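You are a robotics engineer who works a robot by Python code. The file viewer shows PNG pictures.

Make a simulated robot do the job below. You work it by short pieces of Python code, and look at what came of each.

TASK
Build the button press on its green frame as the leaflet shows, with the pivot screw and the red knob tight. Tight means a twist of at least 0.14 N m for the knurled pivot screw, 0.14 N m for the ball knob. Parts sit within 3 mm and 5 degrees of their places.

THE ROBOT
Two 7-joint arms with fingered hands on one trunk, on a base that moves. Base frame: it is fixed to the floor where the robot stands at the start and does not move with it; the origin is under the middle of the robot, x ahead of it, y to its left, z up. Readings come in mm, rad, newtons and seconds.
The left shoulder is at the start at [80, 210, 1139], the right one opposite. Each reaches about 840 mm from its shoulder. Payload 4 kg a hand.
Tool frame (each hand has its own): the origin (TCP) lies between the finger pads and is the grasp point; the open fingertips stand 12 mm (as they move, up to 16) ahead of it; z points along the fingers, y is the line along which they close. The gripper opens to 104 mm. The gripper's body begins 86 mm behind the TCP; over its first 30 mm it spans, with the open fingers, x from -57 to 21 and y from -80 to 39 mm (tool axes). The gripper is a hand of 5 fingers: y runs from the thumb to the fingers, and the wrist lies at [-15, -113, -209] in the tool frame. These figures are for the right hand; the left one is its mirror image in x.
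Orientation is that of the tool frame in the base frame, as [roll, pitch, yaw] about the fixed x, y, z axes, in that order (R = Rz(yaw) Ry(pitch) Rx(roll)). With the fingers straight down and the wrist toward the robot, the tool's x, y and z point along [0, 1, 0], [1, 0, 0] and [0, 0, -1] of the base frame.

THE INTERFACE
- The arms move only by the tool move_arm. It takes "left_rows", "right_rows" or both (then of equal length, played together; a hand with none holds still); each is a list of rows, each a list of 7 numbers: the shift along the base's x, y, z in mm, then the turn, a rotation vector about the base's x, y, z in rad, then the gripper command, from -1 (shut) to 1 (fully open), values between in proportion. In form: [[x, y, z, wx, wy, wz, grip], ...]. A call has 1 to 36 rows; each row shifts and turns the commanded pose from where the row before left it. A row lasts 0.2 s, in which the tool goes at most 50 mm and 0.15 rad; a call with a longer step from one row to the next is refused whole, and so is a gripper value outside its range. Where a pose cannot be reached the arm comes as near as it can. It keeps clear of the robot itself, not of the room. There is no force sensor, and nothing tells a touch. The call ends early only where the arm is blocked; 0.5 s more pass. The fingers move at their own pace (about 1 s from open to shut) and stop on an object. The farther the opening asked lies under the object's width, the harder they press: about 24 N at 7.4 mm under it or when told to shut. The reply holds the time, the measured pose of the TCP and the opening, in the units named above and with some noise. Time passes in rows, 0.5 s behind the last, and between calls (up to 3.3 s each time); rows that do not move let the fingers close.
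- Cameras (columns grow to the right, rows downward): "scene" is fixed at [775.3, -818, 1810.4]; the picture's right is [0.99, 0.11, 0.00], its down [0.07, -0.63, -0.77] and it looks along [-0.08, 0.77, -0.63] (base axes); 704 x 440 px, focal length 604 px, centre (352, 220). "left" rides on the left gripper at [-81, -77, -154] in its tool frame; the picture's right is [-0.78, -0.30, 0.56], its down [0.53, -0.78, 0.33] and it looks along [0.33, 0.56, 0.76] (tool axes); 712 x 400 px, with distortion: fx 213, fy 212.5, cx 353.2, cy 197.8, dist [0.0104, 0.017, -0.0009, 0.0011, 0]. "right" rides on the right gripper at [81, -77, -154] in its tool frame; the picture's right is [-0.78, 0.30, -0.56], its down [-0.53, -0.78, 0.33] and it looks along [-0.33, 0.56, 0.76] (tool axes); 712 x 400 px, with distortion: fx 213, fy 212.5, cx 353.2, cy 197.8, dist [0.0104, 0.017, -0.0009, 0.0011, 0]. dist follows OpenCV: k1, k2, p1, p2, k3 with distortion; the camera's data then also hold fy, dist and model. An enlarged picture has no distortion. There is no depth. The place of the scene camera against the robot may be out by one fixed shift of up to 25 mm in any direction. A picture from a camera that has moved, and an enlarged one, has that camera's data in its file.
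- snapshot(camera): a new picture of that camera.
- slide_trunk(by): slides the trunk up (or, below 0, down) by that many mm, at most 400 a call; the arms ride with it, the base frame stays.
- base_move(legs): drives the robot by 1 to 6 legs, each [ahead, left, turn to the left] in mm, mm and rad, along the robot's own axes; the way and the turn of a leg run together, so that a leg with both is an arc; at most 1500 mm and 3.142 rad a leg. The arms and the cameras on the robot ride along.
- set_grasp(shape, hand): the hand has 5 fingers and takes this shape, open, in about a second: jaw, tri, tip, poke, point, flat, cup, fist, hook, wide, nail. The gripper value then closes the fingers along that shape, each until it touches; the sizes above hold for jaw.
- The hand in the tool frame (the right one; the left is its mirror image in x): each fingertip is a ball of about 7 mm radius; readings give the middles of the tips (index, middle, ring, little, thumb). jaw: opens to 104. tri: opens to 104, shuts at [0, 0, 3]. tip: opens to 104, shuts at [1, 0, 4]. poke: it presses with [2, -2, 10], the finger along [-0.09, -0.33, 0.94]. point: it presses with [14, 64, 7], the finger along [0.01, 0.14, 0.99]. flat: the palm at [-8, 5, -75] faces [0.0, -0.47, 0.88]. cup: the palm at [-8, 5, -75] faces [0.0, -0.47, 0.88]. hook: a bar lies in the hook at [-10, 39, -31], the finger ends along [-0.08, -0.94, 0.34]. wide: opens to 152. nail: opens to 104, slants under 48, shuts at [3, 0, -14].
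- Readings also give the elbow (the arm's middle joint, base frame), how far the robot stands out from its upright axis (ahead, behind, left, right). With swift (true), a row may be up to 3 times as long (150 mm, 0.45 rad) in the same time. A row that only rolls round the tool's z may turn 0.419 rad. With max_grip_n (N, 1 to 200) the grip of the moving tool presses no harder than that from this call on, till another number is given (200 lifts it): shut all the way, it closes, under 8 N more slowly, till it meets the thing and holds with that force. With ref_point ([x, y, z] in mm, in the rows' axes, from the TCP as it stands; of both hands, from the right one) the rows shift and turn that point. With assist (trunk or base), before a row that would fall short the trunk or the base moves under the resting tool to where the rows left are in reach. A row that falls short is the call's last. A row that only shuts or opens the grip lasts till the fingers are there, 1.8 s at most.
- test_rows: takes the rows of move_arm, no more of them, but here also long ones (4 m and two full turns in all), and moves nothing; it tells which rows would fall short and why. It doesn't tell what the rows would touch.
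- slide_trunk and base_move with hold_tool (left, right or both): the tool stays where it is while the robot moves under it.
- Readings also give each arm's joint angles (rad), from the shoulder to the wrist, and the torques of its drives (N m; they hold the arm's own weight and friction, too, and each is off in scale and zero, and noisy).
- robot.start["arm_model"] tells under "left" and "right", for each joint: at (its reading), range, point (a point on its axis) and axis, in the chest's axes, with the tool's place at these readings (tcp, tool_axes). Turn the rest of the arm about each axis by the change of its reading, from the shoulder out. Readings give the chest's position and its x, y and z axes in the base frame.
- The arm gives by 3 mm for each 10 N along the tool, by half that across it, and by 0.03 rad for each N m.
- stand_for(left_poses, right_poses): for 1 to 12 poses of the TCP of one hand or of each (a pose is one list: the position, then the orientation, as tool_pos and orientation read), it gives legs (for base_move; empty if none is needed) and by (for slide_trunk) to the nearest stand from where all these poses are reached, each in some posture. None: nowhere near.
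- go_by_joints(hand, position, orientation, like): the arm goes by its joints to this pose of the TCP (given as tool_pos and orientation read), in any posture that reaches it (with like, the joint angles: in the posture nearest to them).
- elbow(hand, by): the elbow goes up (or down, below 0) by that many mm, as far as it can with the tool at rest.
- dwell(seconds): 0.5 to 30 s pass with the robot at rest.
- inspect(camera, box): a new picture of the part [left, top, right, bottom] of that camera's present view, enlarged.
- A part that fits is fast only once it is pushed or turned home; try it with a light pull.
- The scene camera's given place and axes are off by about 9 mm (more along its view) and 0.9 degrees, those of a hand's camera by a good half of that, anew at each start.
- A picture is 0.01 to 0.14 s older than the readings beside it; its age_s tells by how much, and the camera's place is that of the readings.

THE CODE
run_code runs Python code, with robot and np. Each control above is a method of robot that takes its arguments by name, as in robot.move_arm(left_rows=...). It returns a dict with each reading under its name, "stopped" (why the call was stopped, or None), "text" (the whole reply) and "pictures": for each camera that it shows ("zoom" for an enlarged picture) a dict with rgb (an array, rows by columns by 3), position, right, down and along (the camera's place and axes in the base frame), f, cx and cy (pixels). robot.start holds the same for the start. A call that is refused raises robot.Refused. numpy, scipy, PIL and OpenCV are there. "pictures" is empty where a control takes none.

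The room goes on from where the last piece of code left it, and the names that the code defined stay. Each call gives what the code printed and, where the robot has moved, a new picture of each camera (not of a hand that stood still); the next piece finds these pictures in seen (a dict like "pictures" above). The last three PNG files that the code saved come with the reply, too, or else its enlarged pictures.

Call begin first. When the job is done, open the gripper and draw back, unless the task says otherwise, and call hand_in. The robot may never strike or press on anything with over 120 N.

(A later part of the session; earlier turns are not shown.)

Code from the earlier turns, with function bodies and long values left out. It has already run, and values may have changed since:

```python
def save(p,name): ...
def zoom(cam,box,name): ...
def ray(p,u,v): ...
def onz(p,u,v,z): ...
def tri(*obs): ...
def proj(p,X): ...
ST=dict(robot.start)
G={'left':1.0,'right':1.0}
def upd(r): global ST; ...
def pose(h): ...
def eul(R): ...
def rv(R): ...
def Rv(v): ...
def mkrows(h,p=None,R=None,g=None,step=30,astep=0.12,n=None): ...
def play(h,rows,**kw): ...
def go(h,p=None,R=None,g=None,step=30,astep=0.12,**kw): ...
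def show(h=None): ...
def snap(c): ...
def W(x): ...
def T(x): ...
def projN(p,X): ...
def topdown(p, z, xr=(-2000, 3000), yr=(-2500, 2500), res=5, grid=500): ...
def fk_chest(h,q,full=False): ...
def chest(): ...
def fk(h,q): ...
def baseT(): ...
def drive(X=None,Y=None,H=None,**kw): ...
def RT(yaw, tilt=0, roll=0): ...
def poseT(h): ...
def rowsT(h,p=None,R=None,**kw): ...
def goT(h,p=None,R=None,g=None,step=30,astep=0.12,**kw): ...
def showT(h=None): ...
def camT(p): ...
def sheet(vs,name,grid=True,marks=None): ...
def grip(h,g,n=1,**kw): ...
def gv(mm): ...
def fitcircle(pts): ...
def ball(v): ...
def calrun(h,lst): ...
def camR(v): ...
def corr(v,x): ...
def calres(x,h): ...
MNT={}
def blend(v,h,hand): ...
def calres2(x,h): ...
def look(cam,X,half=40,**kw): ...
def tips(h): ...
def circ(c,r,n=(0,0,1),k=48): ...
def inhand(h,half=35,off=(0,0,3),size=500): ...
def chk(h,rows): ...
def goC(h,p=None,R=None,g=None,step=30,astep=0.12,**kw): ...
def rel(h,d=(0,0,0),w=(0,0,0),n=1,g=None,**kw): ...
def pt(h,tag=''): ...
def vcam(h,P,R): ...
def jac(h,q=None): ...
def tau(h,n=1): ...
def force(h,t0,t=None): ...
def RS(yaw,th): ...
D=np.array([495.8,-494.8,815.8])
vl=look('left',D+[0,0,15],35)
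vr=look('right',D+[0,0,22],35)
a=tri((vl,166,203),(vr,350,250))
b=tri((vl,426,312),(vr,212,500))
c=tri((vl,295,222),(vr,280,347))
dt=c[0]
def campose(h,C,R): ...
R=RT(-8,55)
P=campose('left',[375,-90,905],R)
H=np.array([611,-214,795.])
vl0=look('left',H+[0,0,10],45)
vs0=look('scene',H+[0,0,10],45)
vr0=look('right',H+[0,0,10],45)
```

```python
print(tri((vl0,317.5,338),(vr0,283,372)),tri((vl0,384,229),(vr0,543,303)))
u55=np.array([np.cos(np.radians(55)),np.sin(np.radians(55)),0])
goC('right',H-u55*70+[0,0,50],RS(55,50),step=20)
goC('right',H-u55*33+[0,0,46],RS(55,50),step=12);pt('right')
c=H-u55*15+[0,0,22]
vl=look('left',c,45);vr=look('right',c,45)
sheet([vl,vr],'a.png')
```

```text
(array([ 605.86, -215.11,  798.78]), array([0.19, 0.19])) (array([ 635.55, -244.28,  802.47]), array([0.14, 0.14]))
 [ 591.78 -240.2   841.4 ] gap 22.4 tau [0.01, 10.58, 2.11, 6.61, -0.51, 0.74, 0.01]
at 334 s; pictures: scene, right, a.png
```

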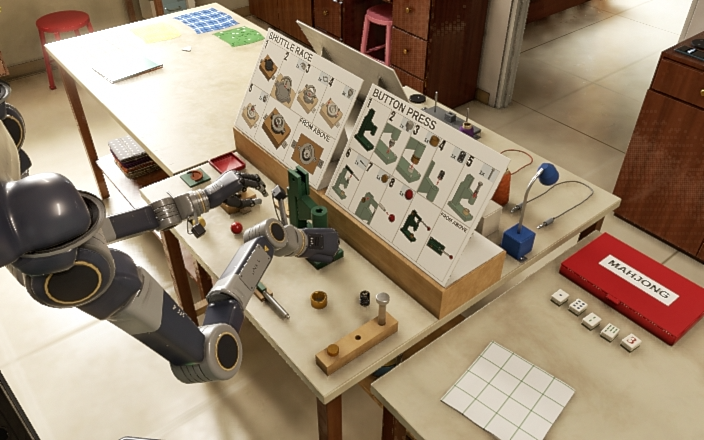

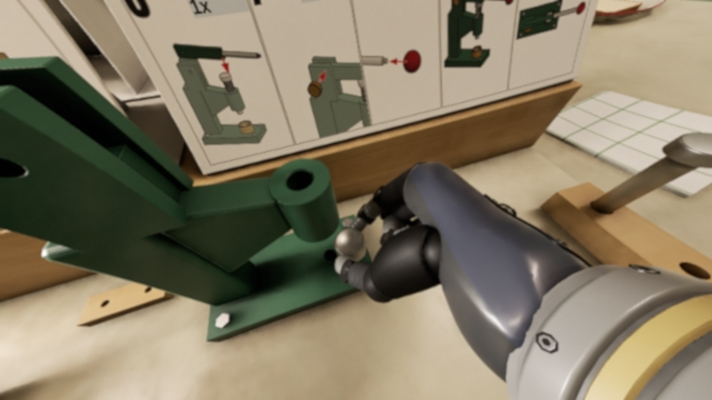

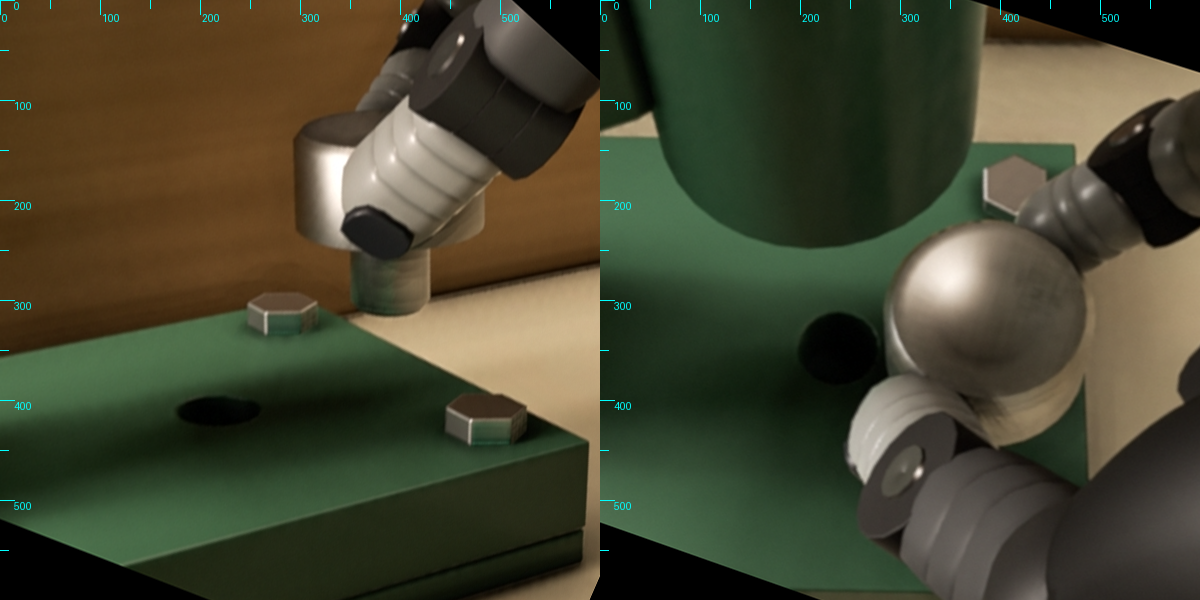

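```python
h=tri((vl,218.5,410.5),(vr,238,348));t=tri((vl,389,135),(vr,389,308));print(h,t)
def die_marks(dt,ax=(0,0,1)):
    ax=np.array(ax,float);ax/=np.linalg.norm(ax)
    return [circ(dt,13,ax),circ(dt-ax*1,14,ax),circ(dt-ax*15,14,ax),circ(dt-ax*26.5,5.8,ax)]
sheet([vl,vr],'a.png',marks=die_marks(t[0])+[circ(h[0],6.5)])
```

```text
(array([ 606.38, -215.46,  798.25]), array([0.1, 0.1])) (array([ 594.14, -237.93,  840.78]), array([0.19, 0.19]))
at 334 s; pictures: a.png
```

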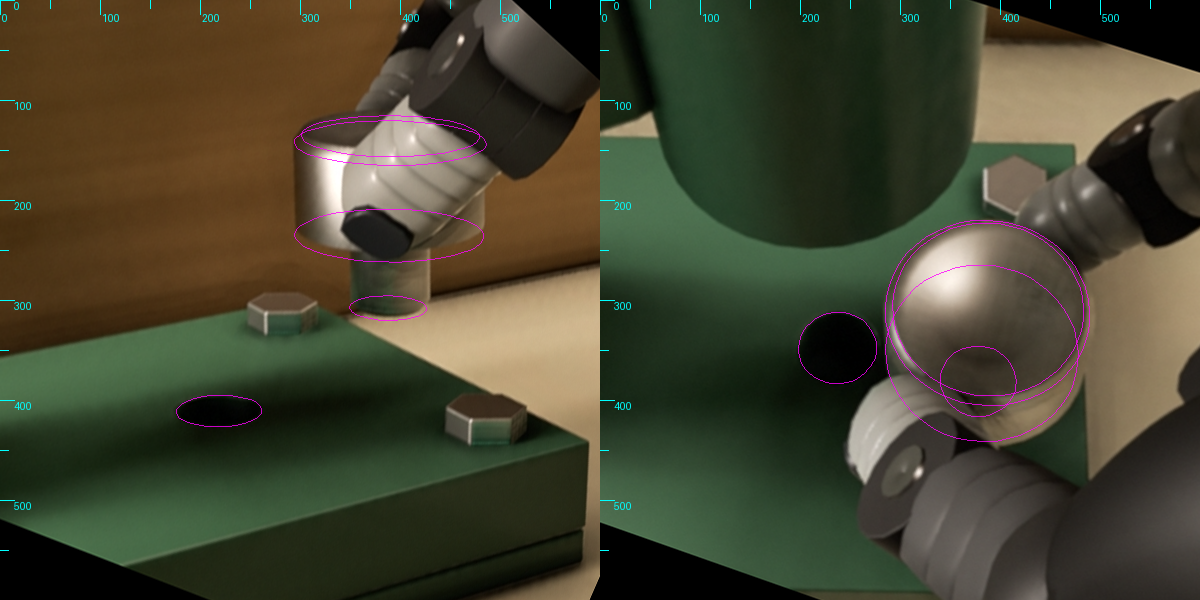

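```python
t=tri((vl,388,131),(vr,389,308));print(t)
ax=np.array([0.07,0.05,1.]);ax/=np.linalg.norm(ax)
c=t[0]-[0,0,13]
vl2=look('left',c,25);vr2=look('right',c,25)
sheet([vl2,vr2],'a.png',marks=die_marks(t[0],ax))
```

```text
(array([ 593.95, -237.79,  841.39]), array([0.33, 0.33]))
at 334 s; pictures: a.png
```

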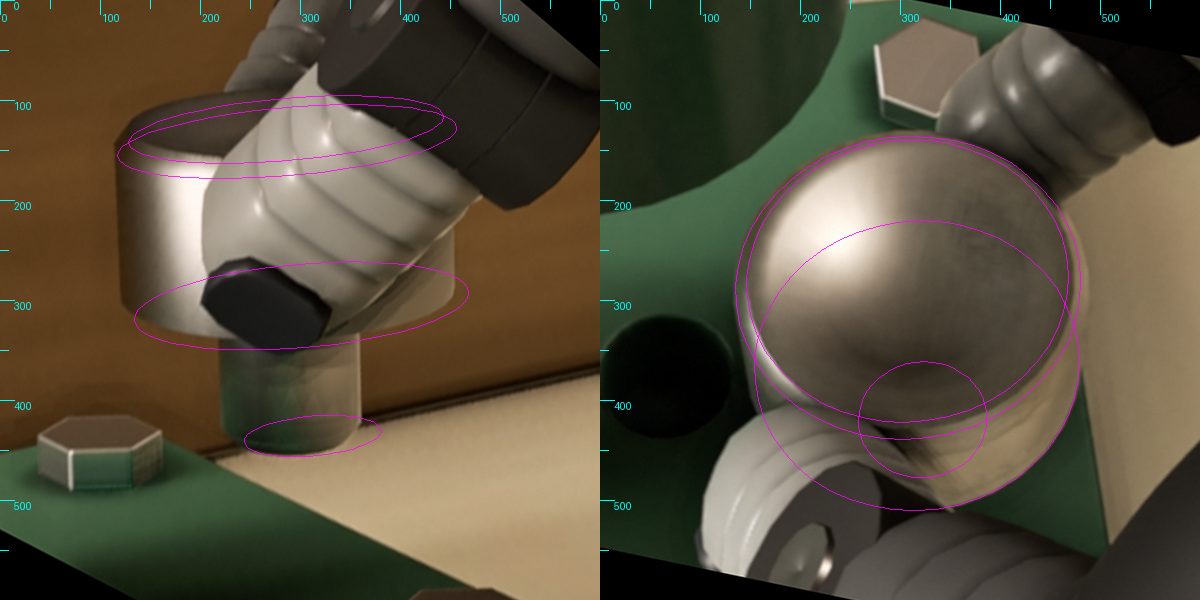

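```python
rel('right',[12.9,22.7,-8],n=3);rel('right',[0,0,-6],n=2);pt('right')
c=h[0]+[0,0,12]
vl=look('left',c,30);vr=look('right',c,30)
sheet([vl,vr],'a.png',marks=[circ(h[0],6.5),np.array([h[0],h[0]+[0,0,32]])])
```

```text
[ 604.15 -217.93  826.2 ] gap 22.3 tau [-0.33, 11.89, 2.21, 6.54, -0.68, 0.77, 0.09]
at 336 s; pictures: scene, right, a.png
```

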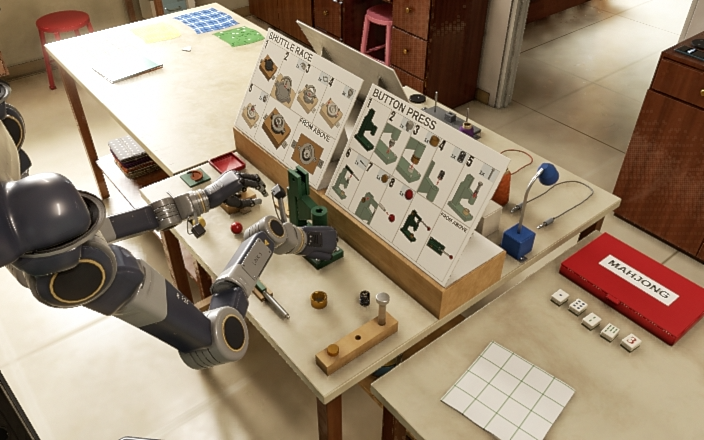

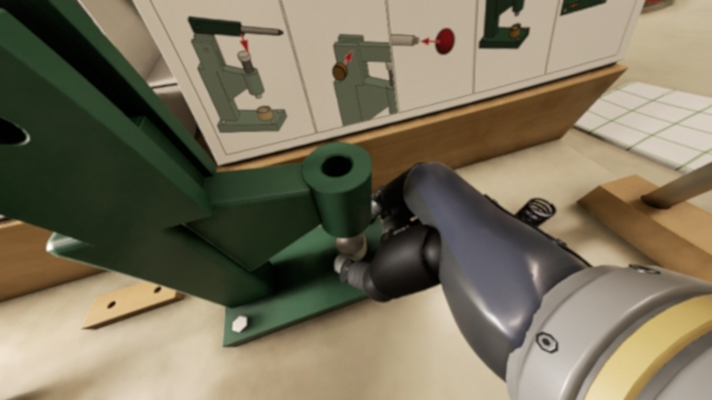

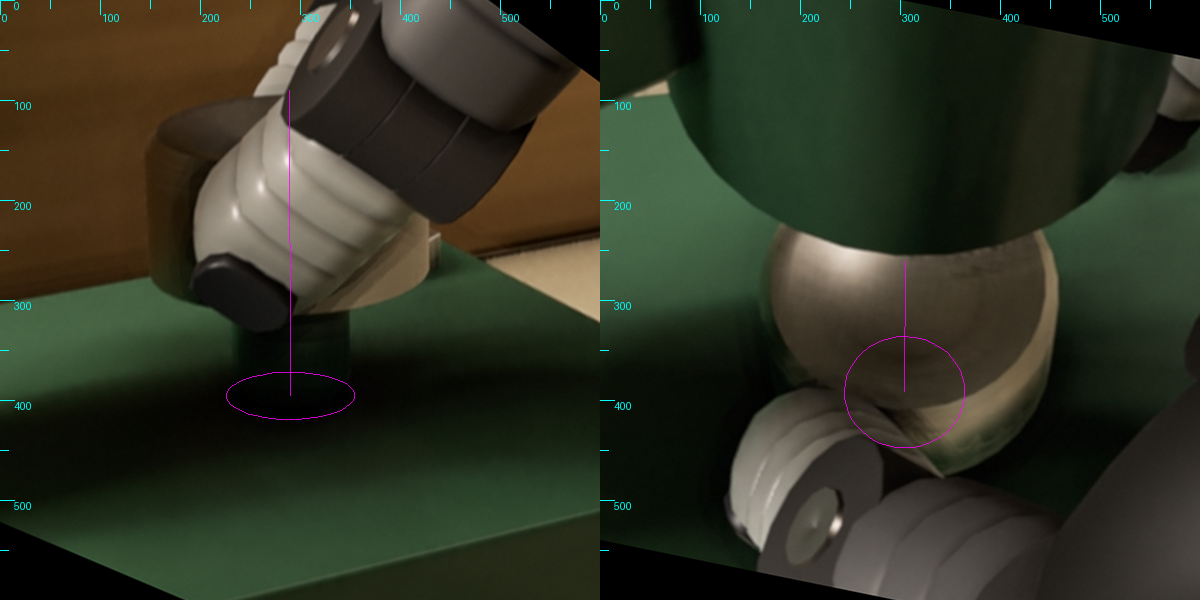

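```python
def creep(h,d,n,flim=3,t0=None,navg=2,verbose=True):
    d=np.array(d,float);u=d/np.linalg.norm(d)
    if t0 is None: t0=tau(h,3)
    for i in range(n):
        rel(h,d);f=force(h,t0,tau(h,navg))
        if verbose: print(i+1,poseT(h)[0],f)
        if -f@u>flim or np.linalg.norm(f)>flim*2.5: break
    return t0,i+1,f
t0,n,f=creep('right',[0,0,-1.5],13,flim=2.5)
vl=look('left',c,30);vr=look('right',c,30)
sheet([vl,vr],'a.png',marks=[circ(h[0],14)])
```

```text
1 [ 603.59 -218.64  825.3 ] [-0.58 -0.33  0.77]
2 [ 603.3  -218.78  822.8 ] [-0.11 -0.48  1.1 ]
3 [ 605.64 -218.57  822.2 ] [ 0.92 -0.25  0.8 ]
4 [ 604.15 -219.77  820.7 ] [ 0.94 -0.07  0.19]
5 [ 602.45 -218.78  818.3 ] [-0.06 -0.64  1.52]
6 [ 603.23 -218.43  817.3 ] [ 0.38 -0.23  0.99]
7 [ 603.52 -218.    816.5 ] [ 0.57 -0.3   1.11]
8 [ 602.74 -218.21  814.5 ] [ 1.09 -0.32  1.15]
9 [ 602.81 -218.28  812.7 ] [0.37 0.11 1.61]
10 [ 603.02 -218.5   812.2 ] [-1.57  0.16  4.49]
at 348 s; pictures: scene, right, a.png
```

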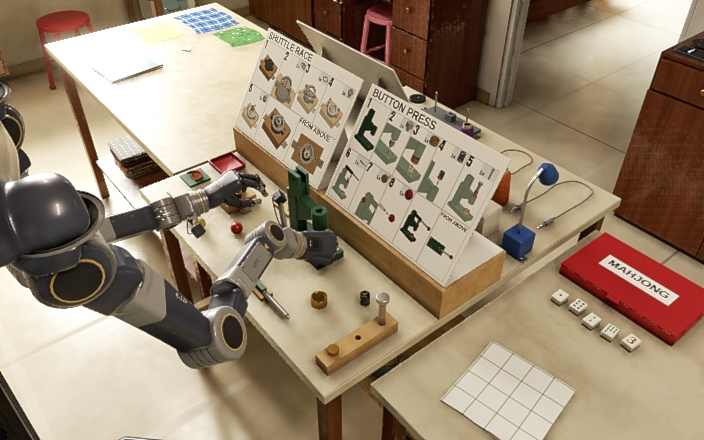

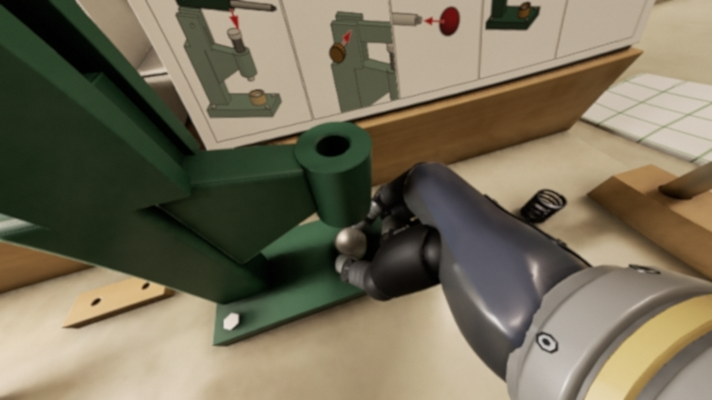

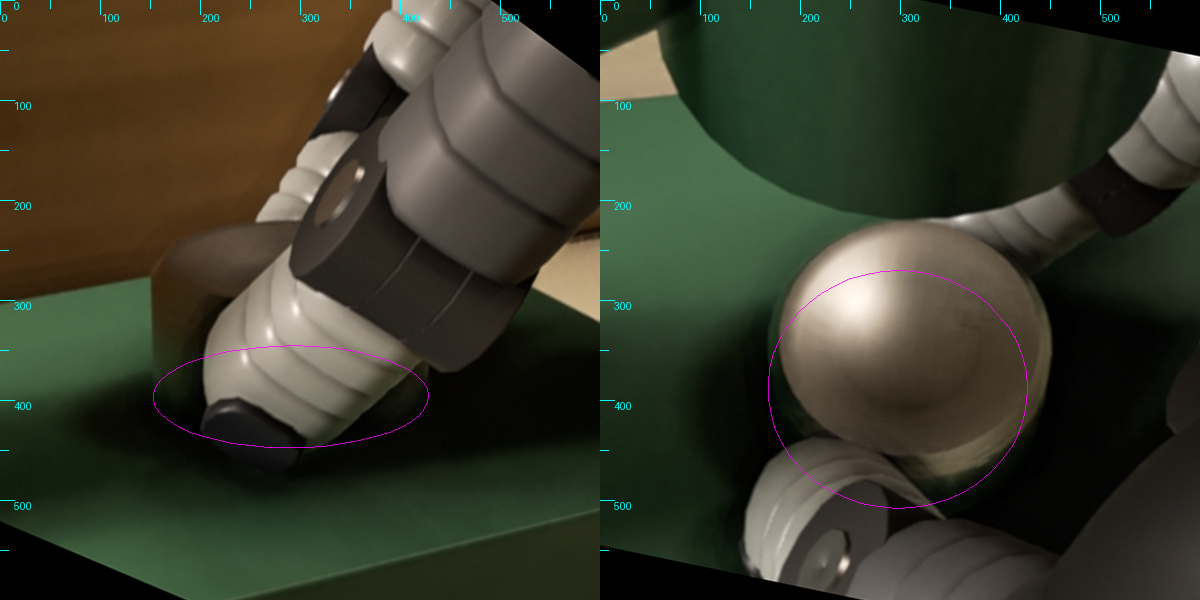

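```python
rel('right',[0,0,0.7]);grip('right',gv(46));upd(robot.dwell(seconds=0.5));print(ST['right_finger_gap'])
rel('right',[0,0,8],n=2);rel('right',-u55*45+[0,0,15],n=4)
vl=look('left',c,30);vr=look('right',c,30)
sheet([vl,vr],'a.png',marks=[circ(h[0],14),circ(h[0]+[0,0,14],13)])
```

```text
42.5
at 352 s; pictures: scene, right, a.png
```

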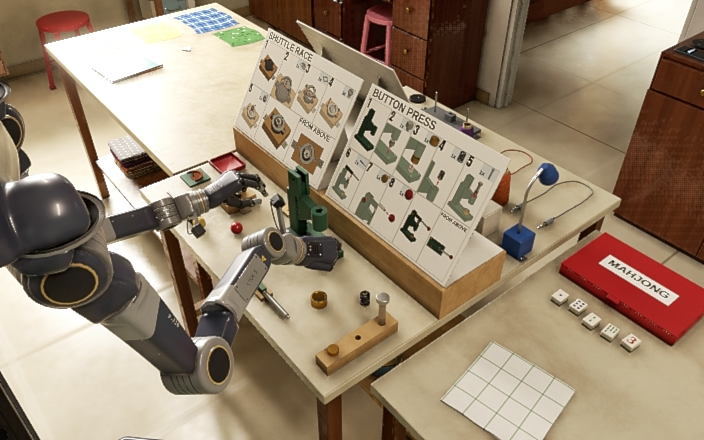

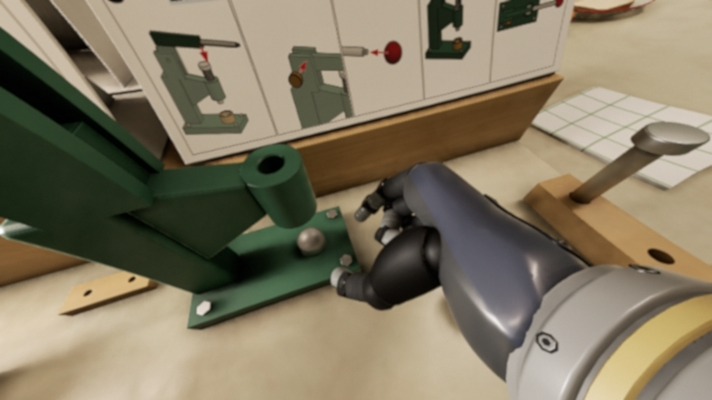

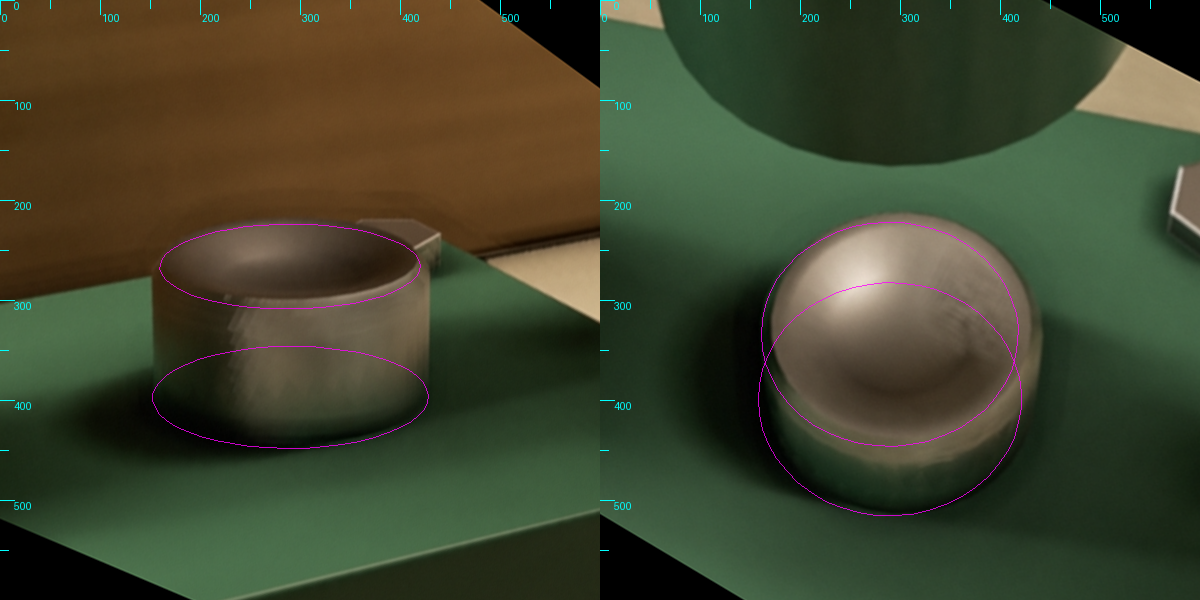

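```python
LPOSE1=poseT('left')
RG=np.array([504.5,-346.5,802.]);R=RS(55,50)
rel('right',-u55*50+[0,0,35],n=3)
goC('right',RG-R[:,2]*45+[0,0,10],R,g=gv(58),step=20)
Rl=RT(-35,45);P=campose('left',[320,-110,960],Rl);print(P,proj(vcam('left',P,Rl),RG))
goC('left',P,Rl,step=20)
c=RG+[-5,-5,12]
vl=look('left',c,55);vr=look('right',c,55)
sheet([vl,vr],'a.png',marks=tips('right')+[circ(RG,19),circ(RG-[0,0,22],19)])
```

```text
[ 500.53 -136.28  905.24] [530.16 186.94]
at 357 s; pictures: scene, right, left, a.png
```

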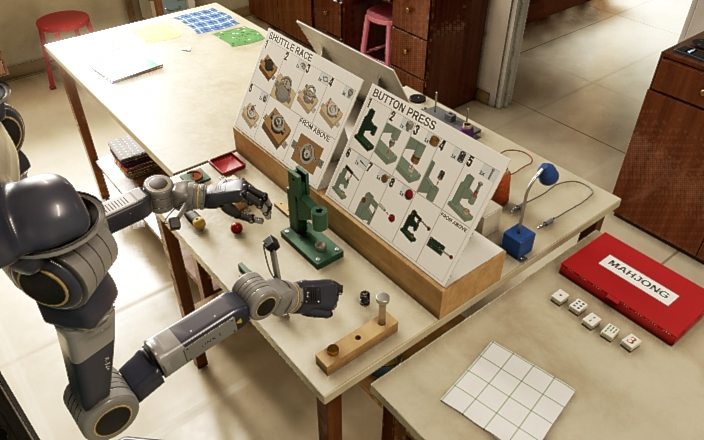

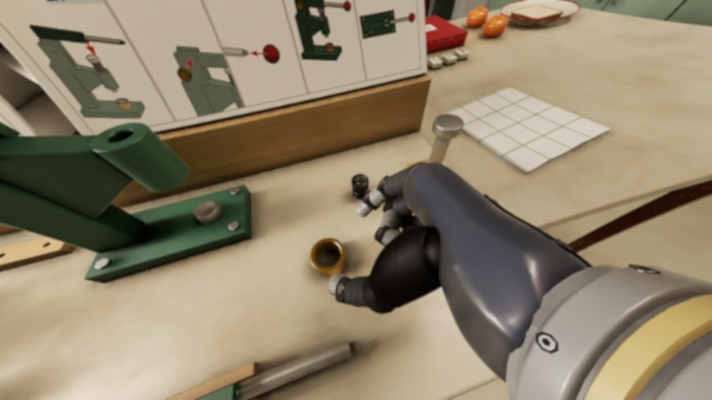

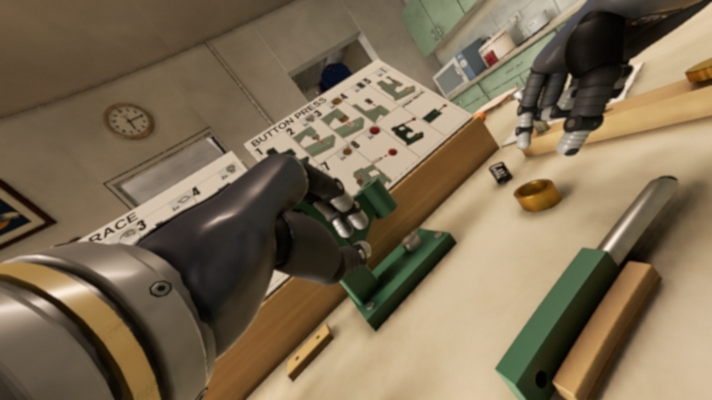

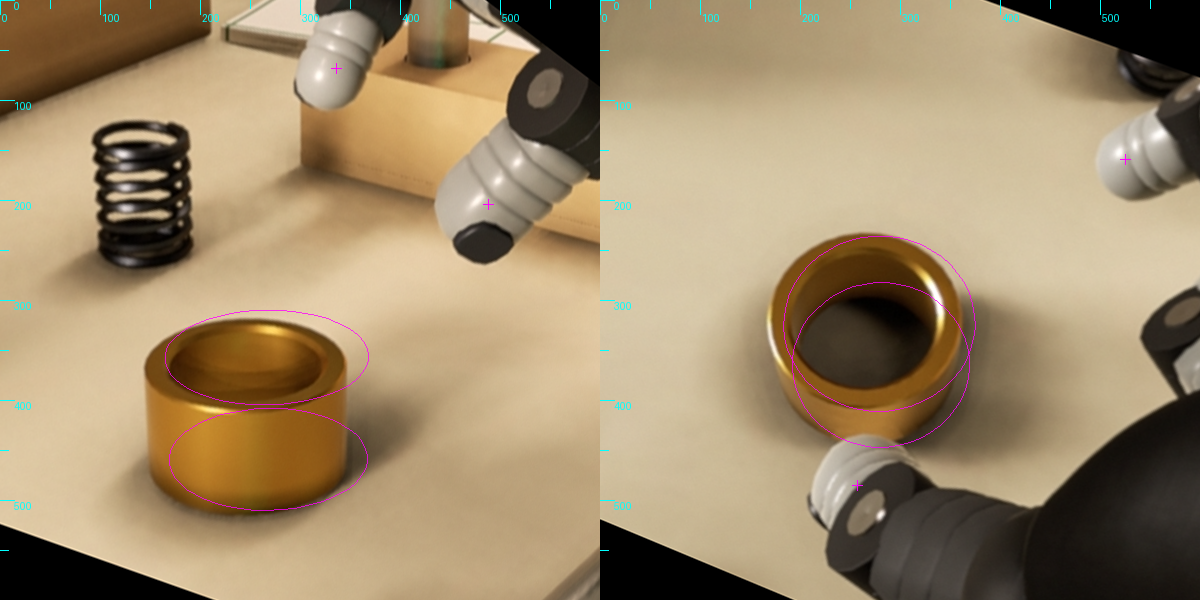

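```python
a=tri((vl,331,75),(vr,535,163));b=tri((vl,476,208),(vr,259,484));t=tri((vl,246,363),(vr,264,319));print(a,b,t)
d=t[0]-[0,0,7]-(a[0]+b[0])/2;print(d)
rel('right',[d[0],d[1],d[2]+18],n=3);rel('right',[0,0,-18],n=3);pt('right')
c=t[0]-[0,0,5]
vl=look('left',c,50);vr=look('right',c,50)
sheet([vl,vr],'a.png')
```

```text
(array([ 520.89, -390.24,  841.08]), array([0.74, 0.74])) (array([ 459.99, -346.82,  842.56]), array([0.78, 0.78])) (array([ 505.91, -343.02,  801.01]), array([0.74, 0.74]))
[ 15.47  25.51 -47.8 ]
 [ 503.96 -344.01  796.8 ] gap 57.3 tau [0.16, 3.84, 0.44, 7.1, -0.07, 1.02, 0.0]
at 359 s; pictures: scene, right, a.png
```

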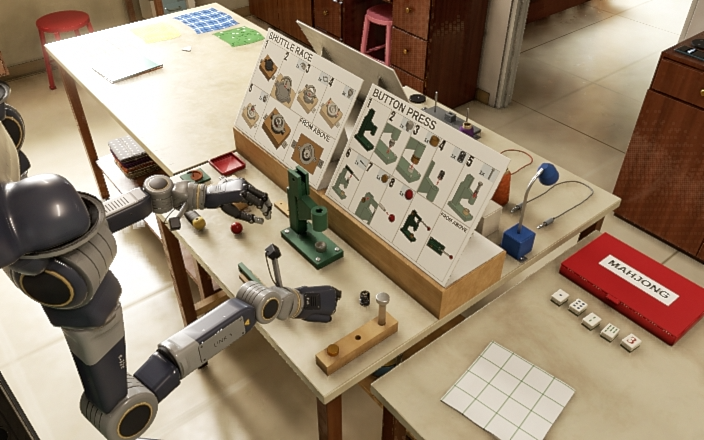

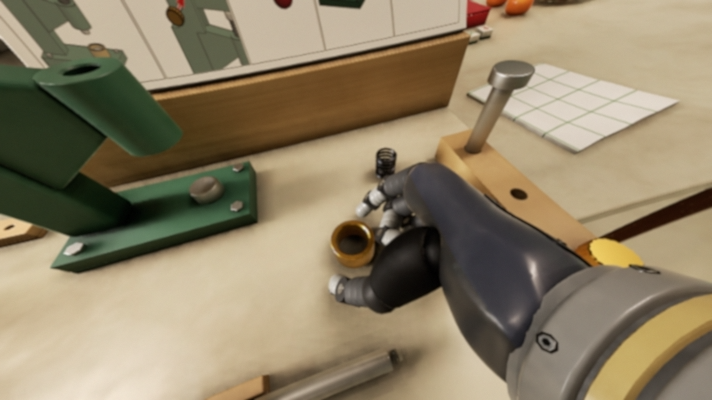

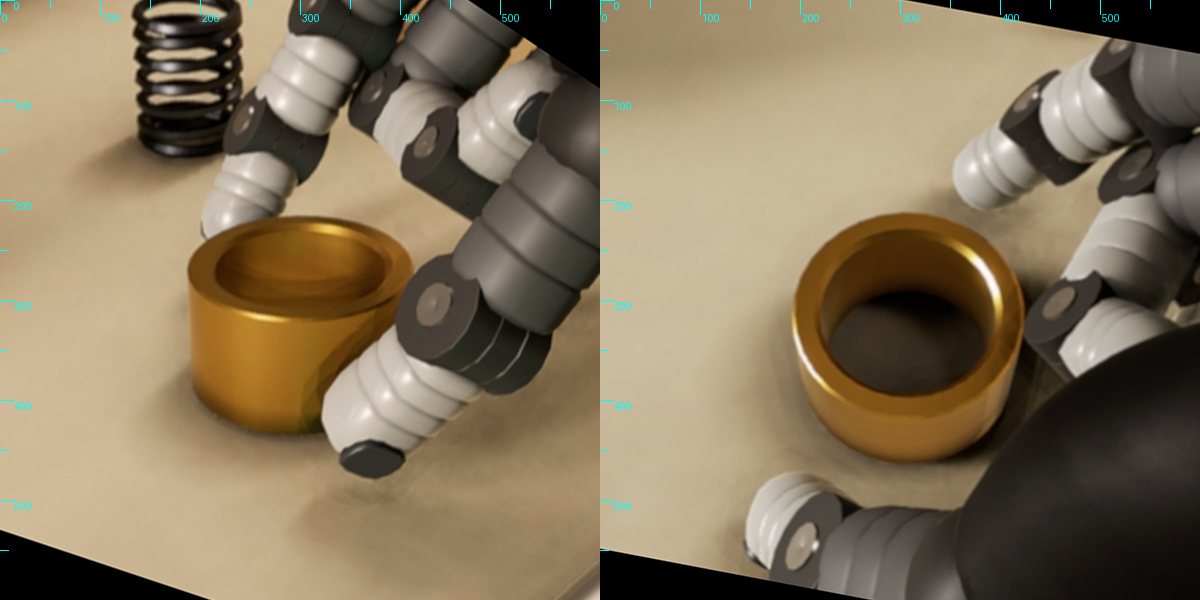

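```python
a=tri((vl,238,222),(vr,385,175));b=tri((vl,367,416),(vr,194,521));t=tri((vl,301,266),(vr,309,313));print(a,b,t)
d=t[0]-[0,0,7]-(a[0]+b[0])/2;print(d)
def close(h,N):
    grip(h,-1,max_grip_n=N);g0=ST[h+'_finger_gap']
    for i in range(5):
        upd(robot.dwell(seconds=1));g=ST[h+'_finger_gap']
        if abs(g-g0)<1.2: break
        g0=g
    print('gap',g,ST[h+'_fingertips'])
if np.linalg.norm(d)<5:
    rel('right',d);close('right',9)
    v1=look('left',c,50)
    rel('right',[0,0,10],n=3);rel('right',[0,0,35],n=3);pt('right')
    vl=look('left',c+[0,0,45],35);vr=look('right',c+[0,0,45],35)
    sheet([v1,vl,vr],'a.png')
```

```text
(array([ 536.98, -362.9 ,  791.55]), array([0.74, 0.74])) (array([ 475.46, -321.38,  793.98]), array([1.03, 1.03])) (array([ 506.64, -344.11,  800.07]), array([1.03, 1.03]))
[ 0.42 -1.98  0.3 ]
gap 31.6 [[0.4, 21.7, 3.6], [-7.9, -1.8, -58.4], [-25.1, -5.6, -65.7], [-36.5, -6.2, -69.6], [0.2, -25.1, 3.5]]
 [ 502.82 -346.84  843.2 ] gap 31.8 tau [-0.05, 4.11, 0.2, 7.29, -0.01, 1.28, 0.06]
at 364 s; pictures: scene, right, a.png
```

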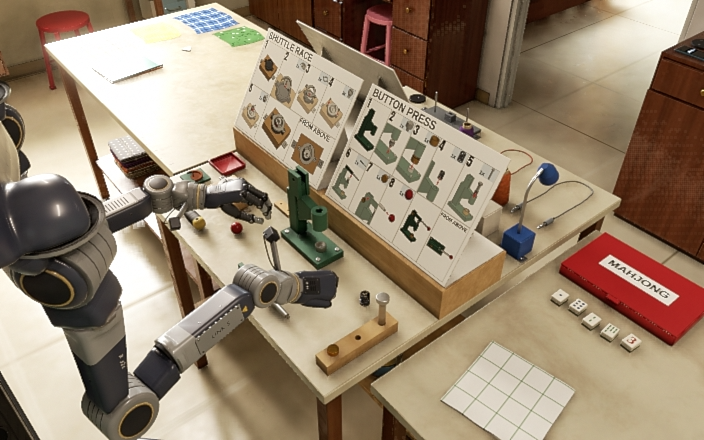

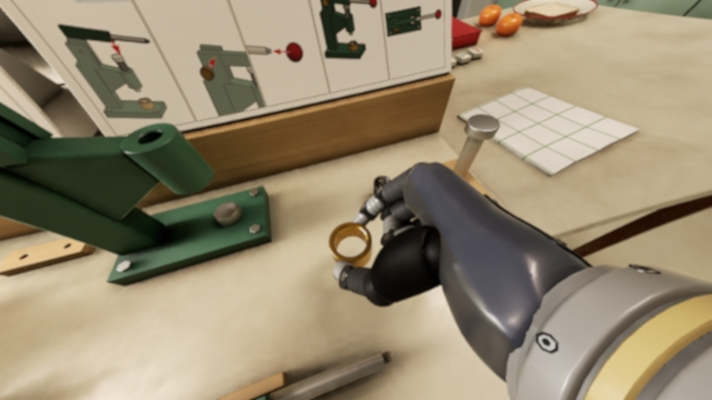

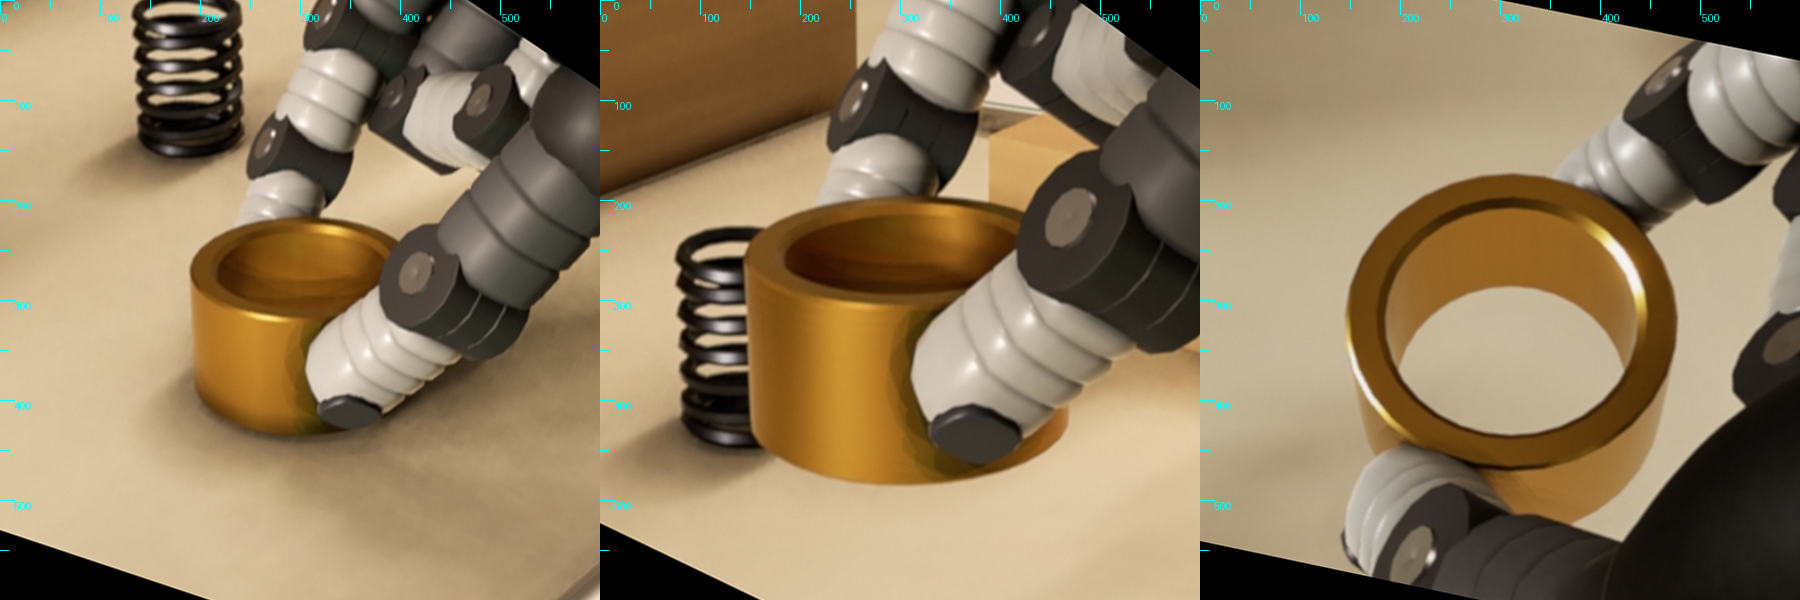

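```python
goC('left',[500,-60,900],RT(-15,52),step=20);goC('left',*LPOSE1,step=20)
HD=np.array([606.4,-215.5,798.3])
goC('right',HD-u55*45+[0,0,43],RS(55,50),step=15);pt('right')
c=HD-u55*22+[0,0,22]
vl=look('left',c,55);vr=look('right',c,55)
sheet([vl,vr],'a.png')
```

```text
[ 582.02 -251.8   839.3 ] gap 30.1 tau [0.32, 10.02, 1.93, 6.92, -0.65, 0.96, 0.05]
at 369 s; pictures: scene, right, left, a.png
```

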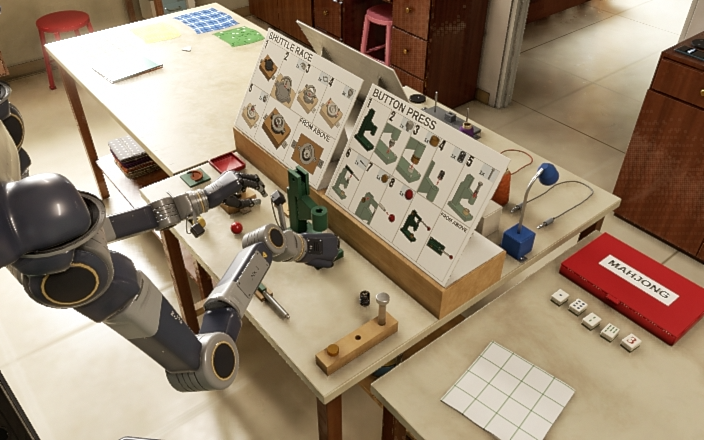

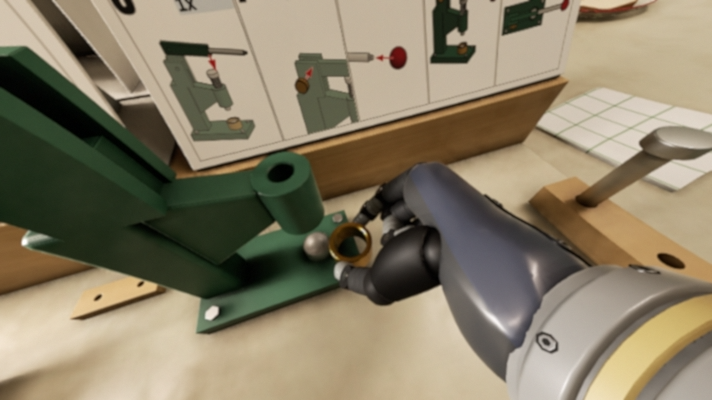

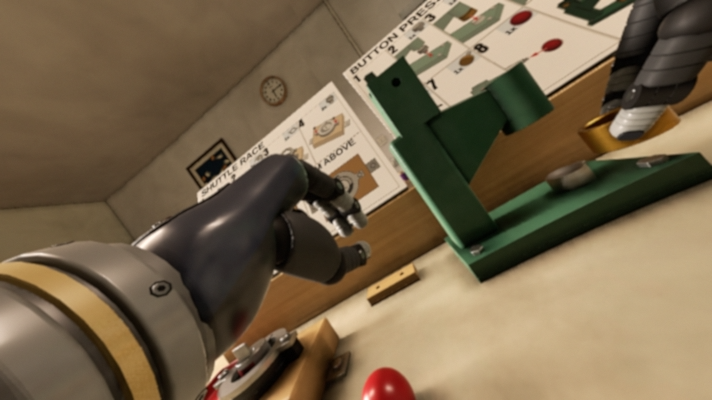

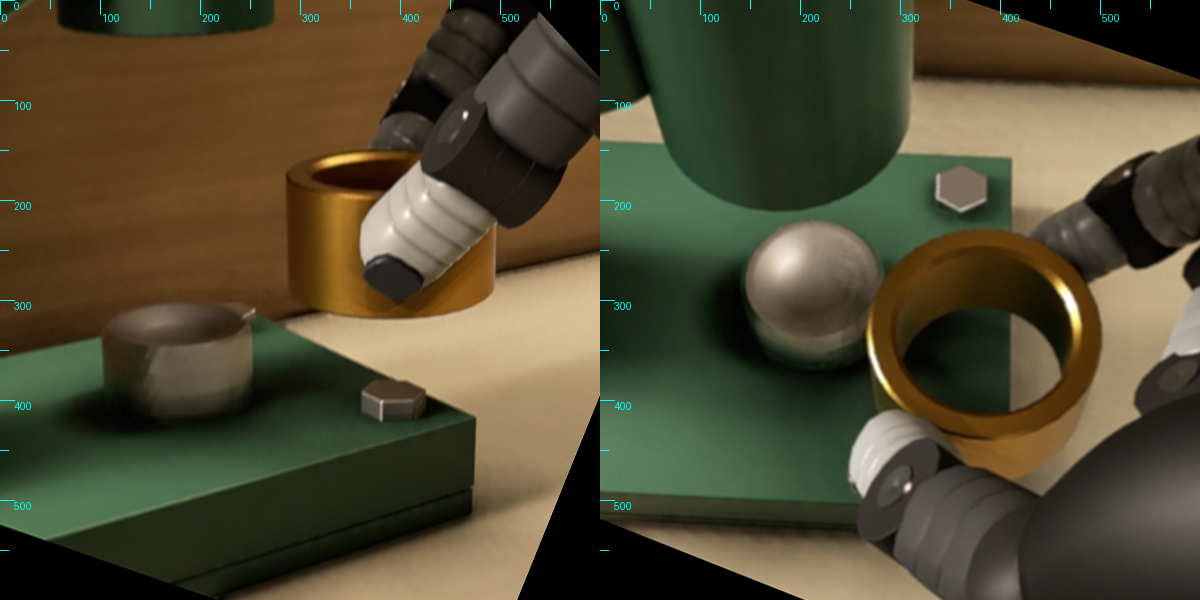

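```python
dtp=tri((vl,177.5,325),(vr,215,280));rt=tri((vl,391,175),(vr,384.5,333));print(dtp,rt)
def ring_marks(t,ax=(0,0,1)):
    ax=np.array(ax,float);ax/=np.linalg.norm(ax)
    return [circ(t-ax*.5,19,ax),circ(t-ax*21.5,19,ax),circ(t-ax*21.5,14.5,ax)]
sheet([vl,vr],'a.png',marks=ring_marks(rt[0])+[circ(dtp[0],13)])
d=dtp[0]-rt[0];rel('right',[d[0],d[1],0],n=5);rel('right',[0,0,d[2]+22+3],n=2);pt('right')
c=dtp[0]+[0,0,8]
vl=look('left',c,33);vr=look('right',c,33)
sheet([vl,vr],'b.png')
```

```text
(array([ 606.59, -216.76,  812.78]), array([1.23, 1.23])) (array([ 583.25, -248.47,  841.55]), array([1.47, 1.47]))
 [ 604.36 -220.83  836.2 ] gap 30.1 tau [-0.11, 12.16, 2.07, 6.44, -0.6, 0.77, 0.09]
at 371 s; pictures: scene, right, a.png, b.png
```

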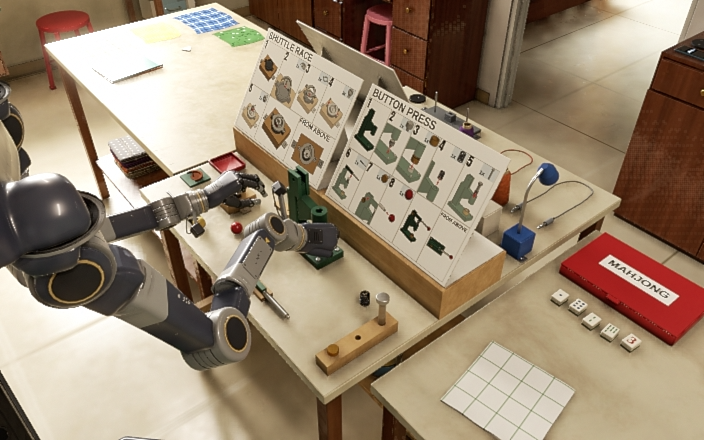

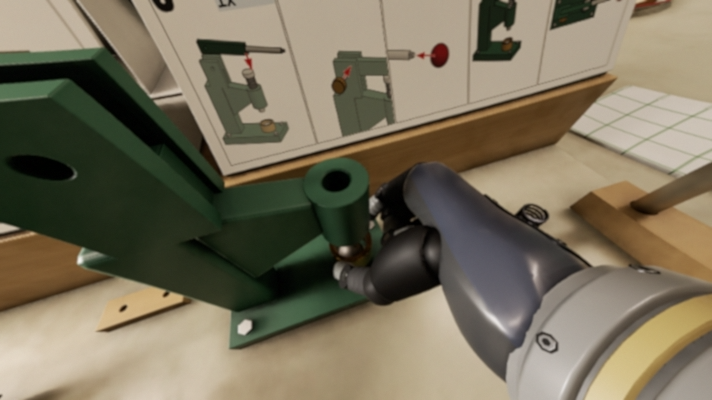

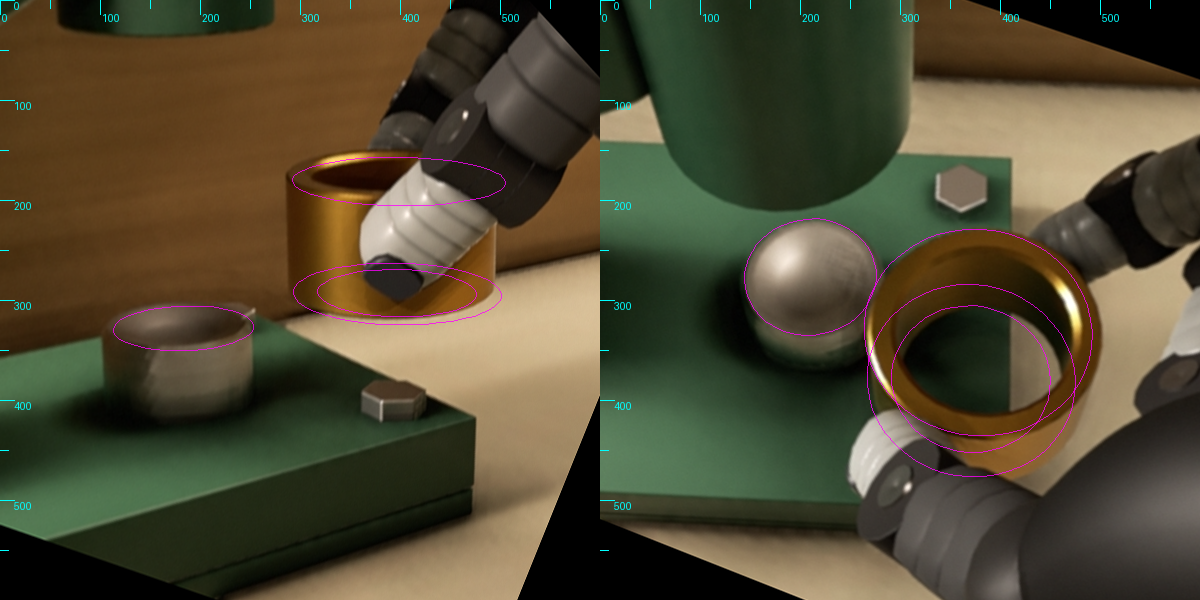

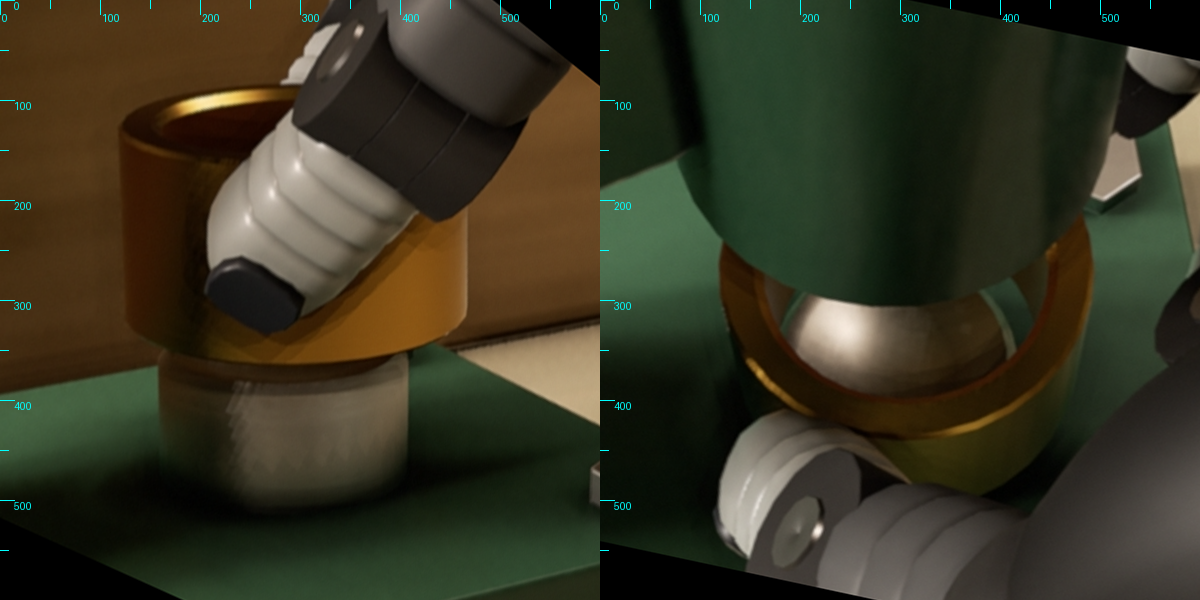

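```python
rel('right',-vl['right']*[1,1,0]*1.45);rel('right',[0,0,-1])
t0,n,f=creep('right',[0,0,-1.5],14,flim=3)
vl=look('left',c,33);vr=look('right',c,33)
sheet([vl,vr],'a.png')
```

```text
1 [ 605.21 -218.85  834.5 ] [ 1.73  0.68 -1.19]
2 [ 605.71 -218.35  832.7 ] [-0.15 -0.06  0.05]
3 [ 606.56 -217.93  830.9 ] [ 0.42  0.18 -0.39]
4 [ 605.78 -219.13  830.  ] [ 1.48  0.7  -1.09]
5 [ 605.78 -217.86  828.3 ] [-0.5  -0.28  0.15]
6 [ 605.92 -218.28  826.9 ] [ 0.92  0.45 -0.69]
7 [ 606.77 -218.85  826.3 ] [ 0.2   0.25 -0.45]
8 [ 605.64 -218.28  824.9 ] [ 0.24  0.51 -0.72]
9 [ 606.27 -219.06  823.1 ] [-0.12 -0.01  0.21]
10 [ 606.98 -216.8   821.3 ] [ 0.    0.03 -0.49]
11 [ 605.28 -218.64  819.2 ] [ 0.19  0.71 -0.27]
12 [ 607.76 -219.56  819.7 ] [-1.07  0.42 -0.07]
13 [ 606.63 -218.14  818.6 ] [1.3  0.29 0.5 ]
14 [ 606.27 -219.06  818.1 ] [1.32 0.03 3.4 ]
at 388 s; pictures: scene, right, a.png
```

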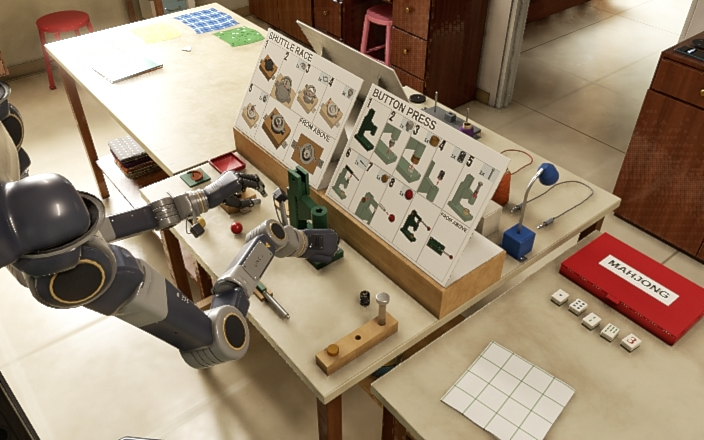

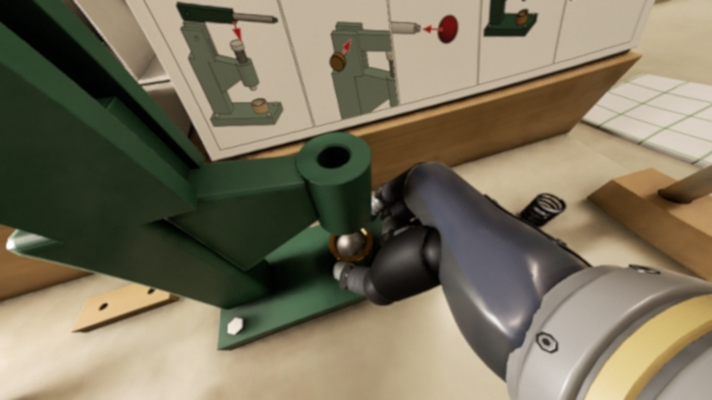

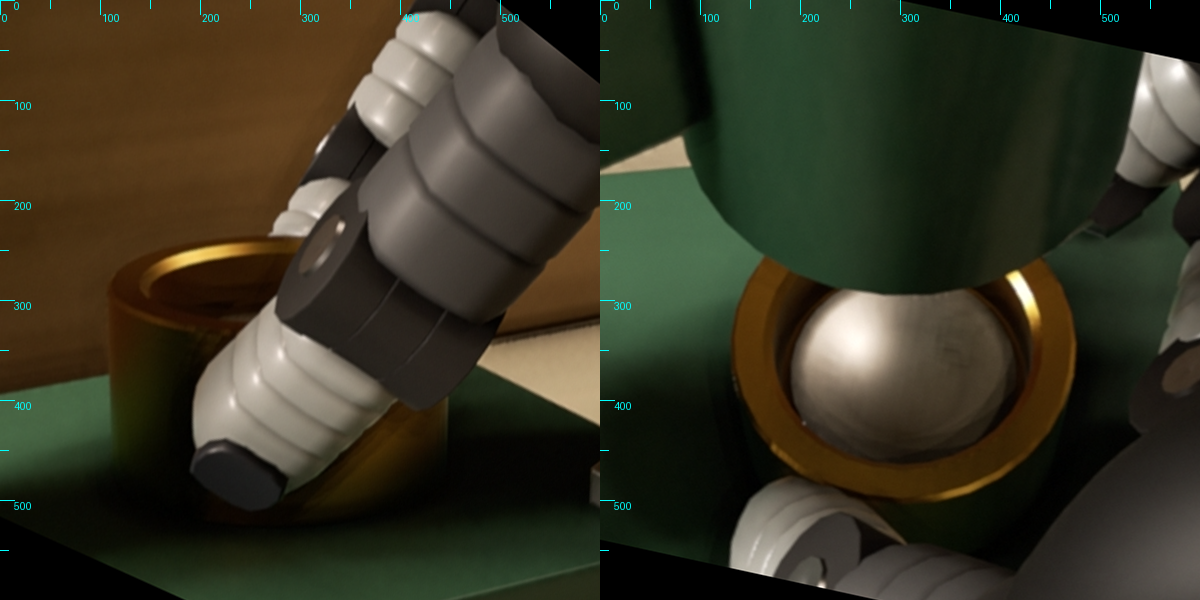

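```python
rel('right',[0,0,1]);grip('right',gv(56));upd(robot.dwell(seconds=0.7));print(ST['right_finger_gap'])
rel('right',[0,0,8],n=2);rel('right',-u55*55+[0,0,15],n=4)
vl=look('left',c,33);vr=look('right',c,33)
rel('right',-u55*40+[0,0,70],n=4)
goC('right',[530,-380,930],RT(5,0))
upd(robot.set_grasp(shape='tri',hand='right'));G['right']=1
SP=np.array([588.5,-406.6,807.])
goC('right',SP+[0,0,45],RT(5,0),g=gv(40),step=20)
goC('left',[500,-60,900],RT(-15,52),step=20)
Rl=RT(-35,45);P=campose('left',[320,-140,950],Rl);goC('left',P,Rl,step=20)
sheet([vl,vr],'a.png')
c=SP+[0,0,12]
vl=look('left',c,50);vr=look('right',c,50)
sheet([vl,vr],'b.png',marks=tips('right'))
```

```text
56.9
at 403 s; pictures: scene, right, left, a.png, b.png
```

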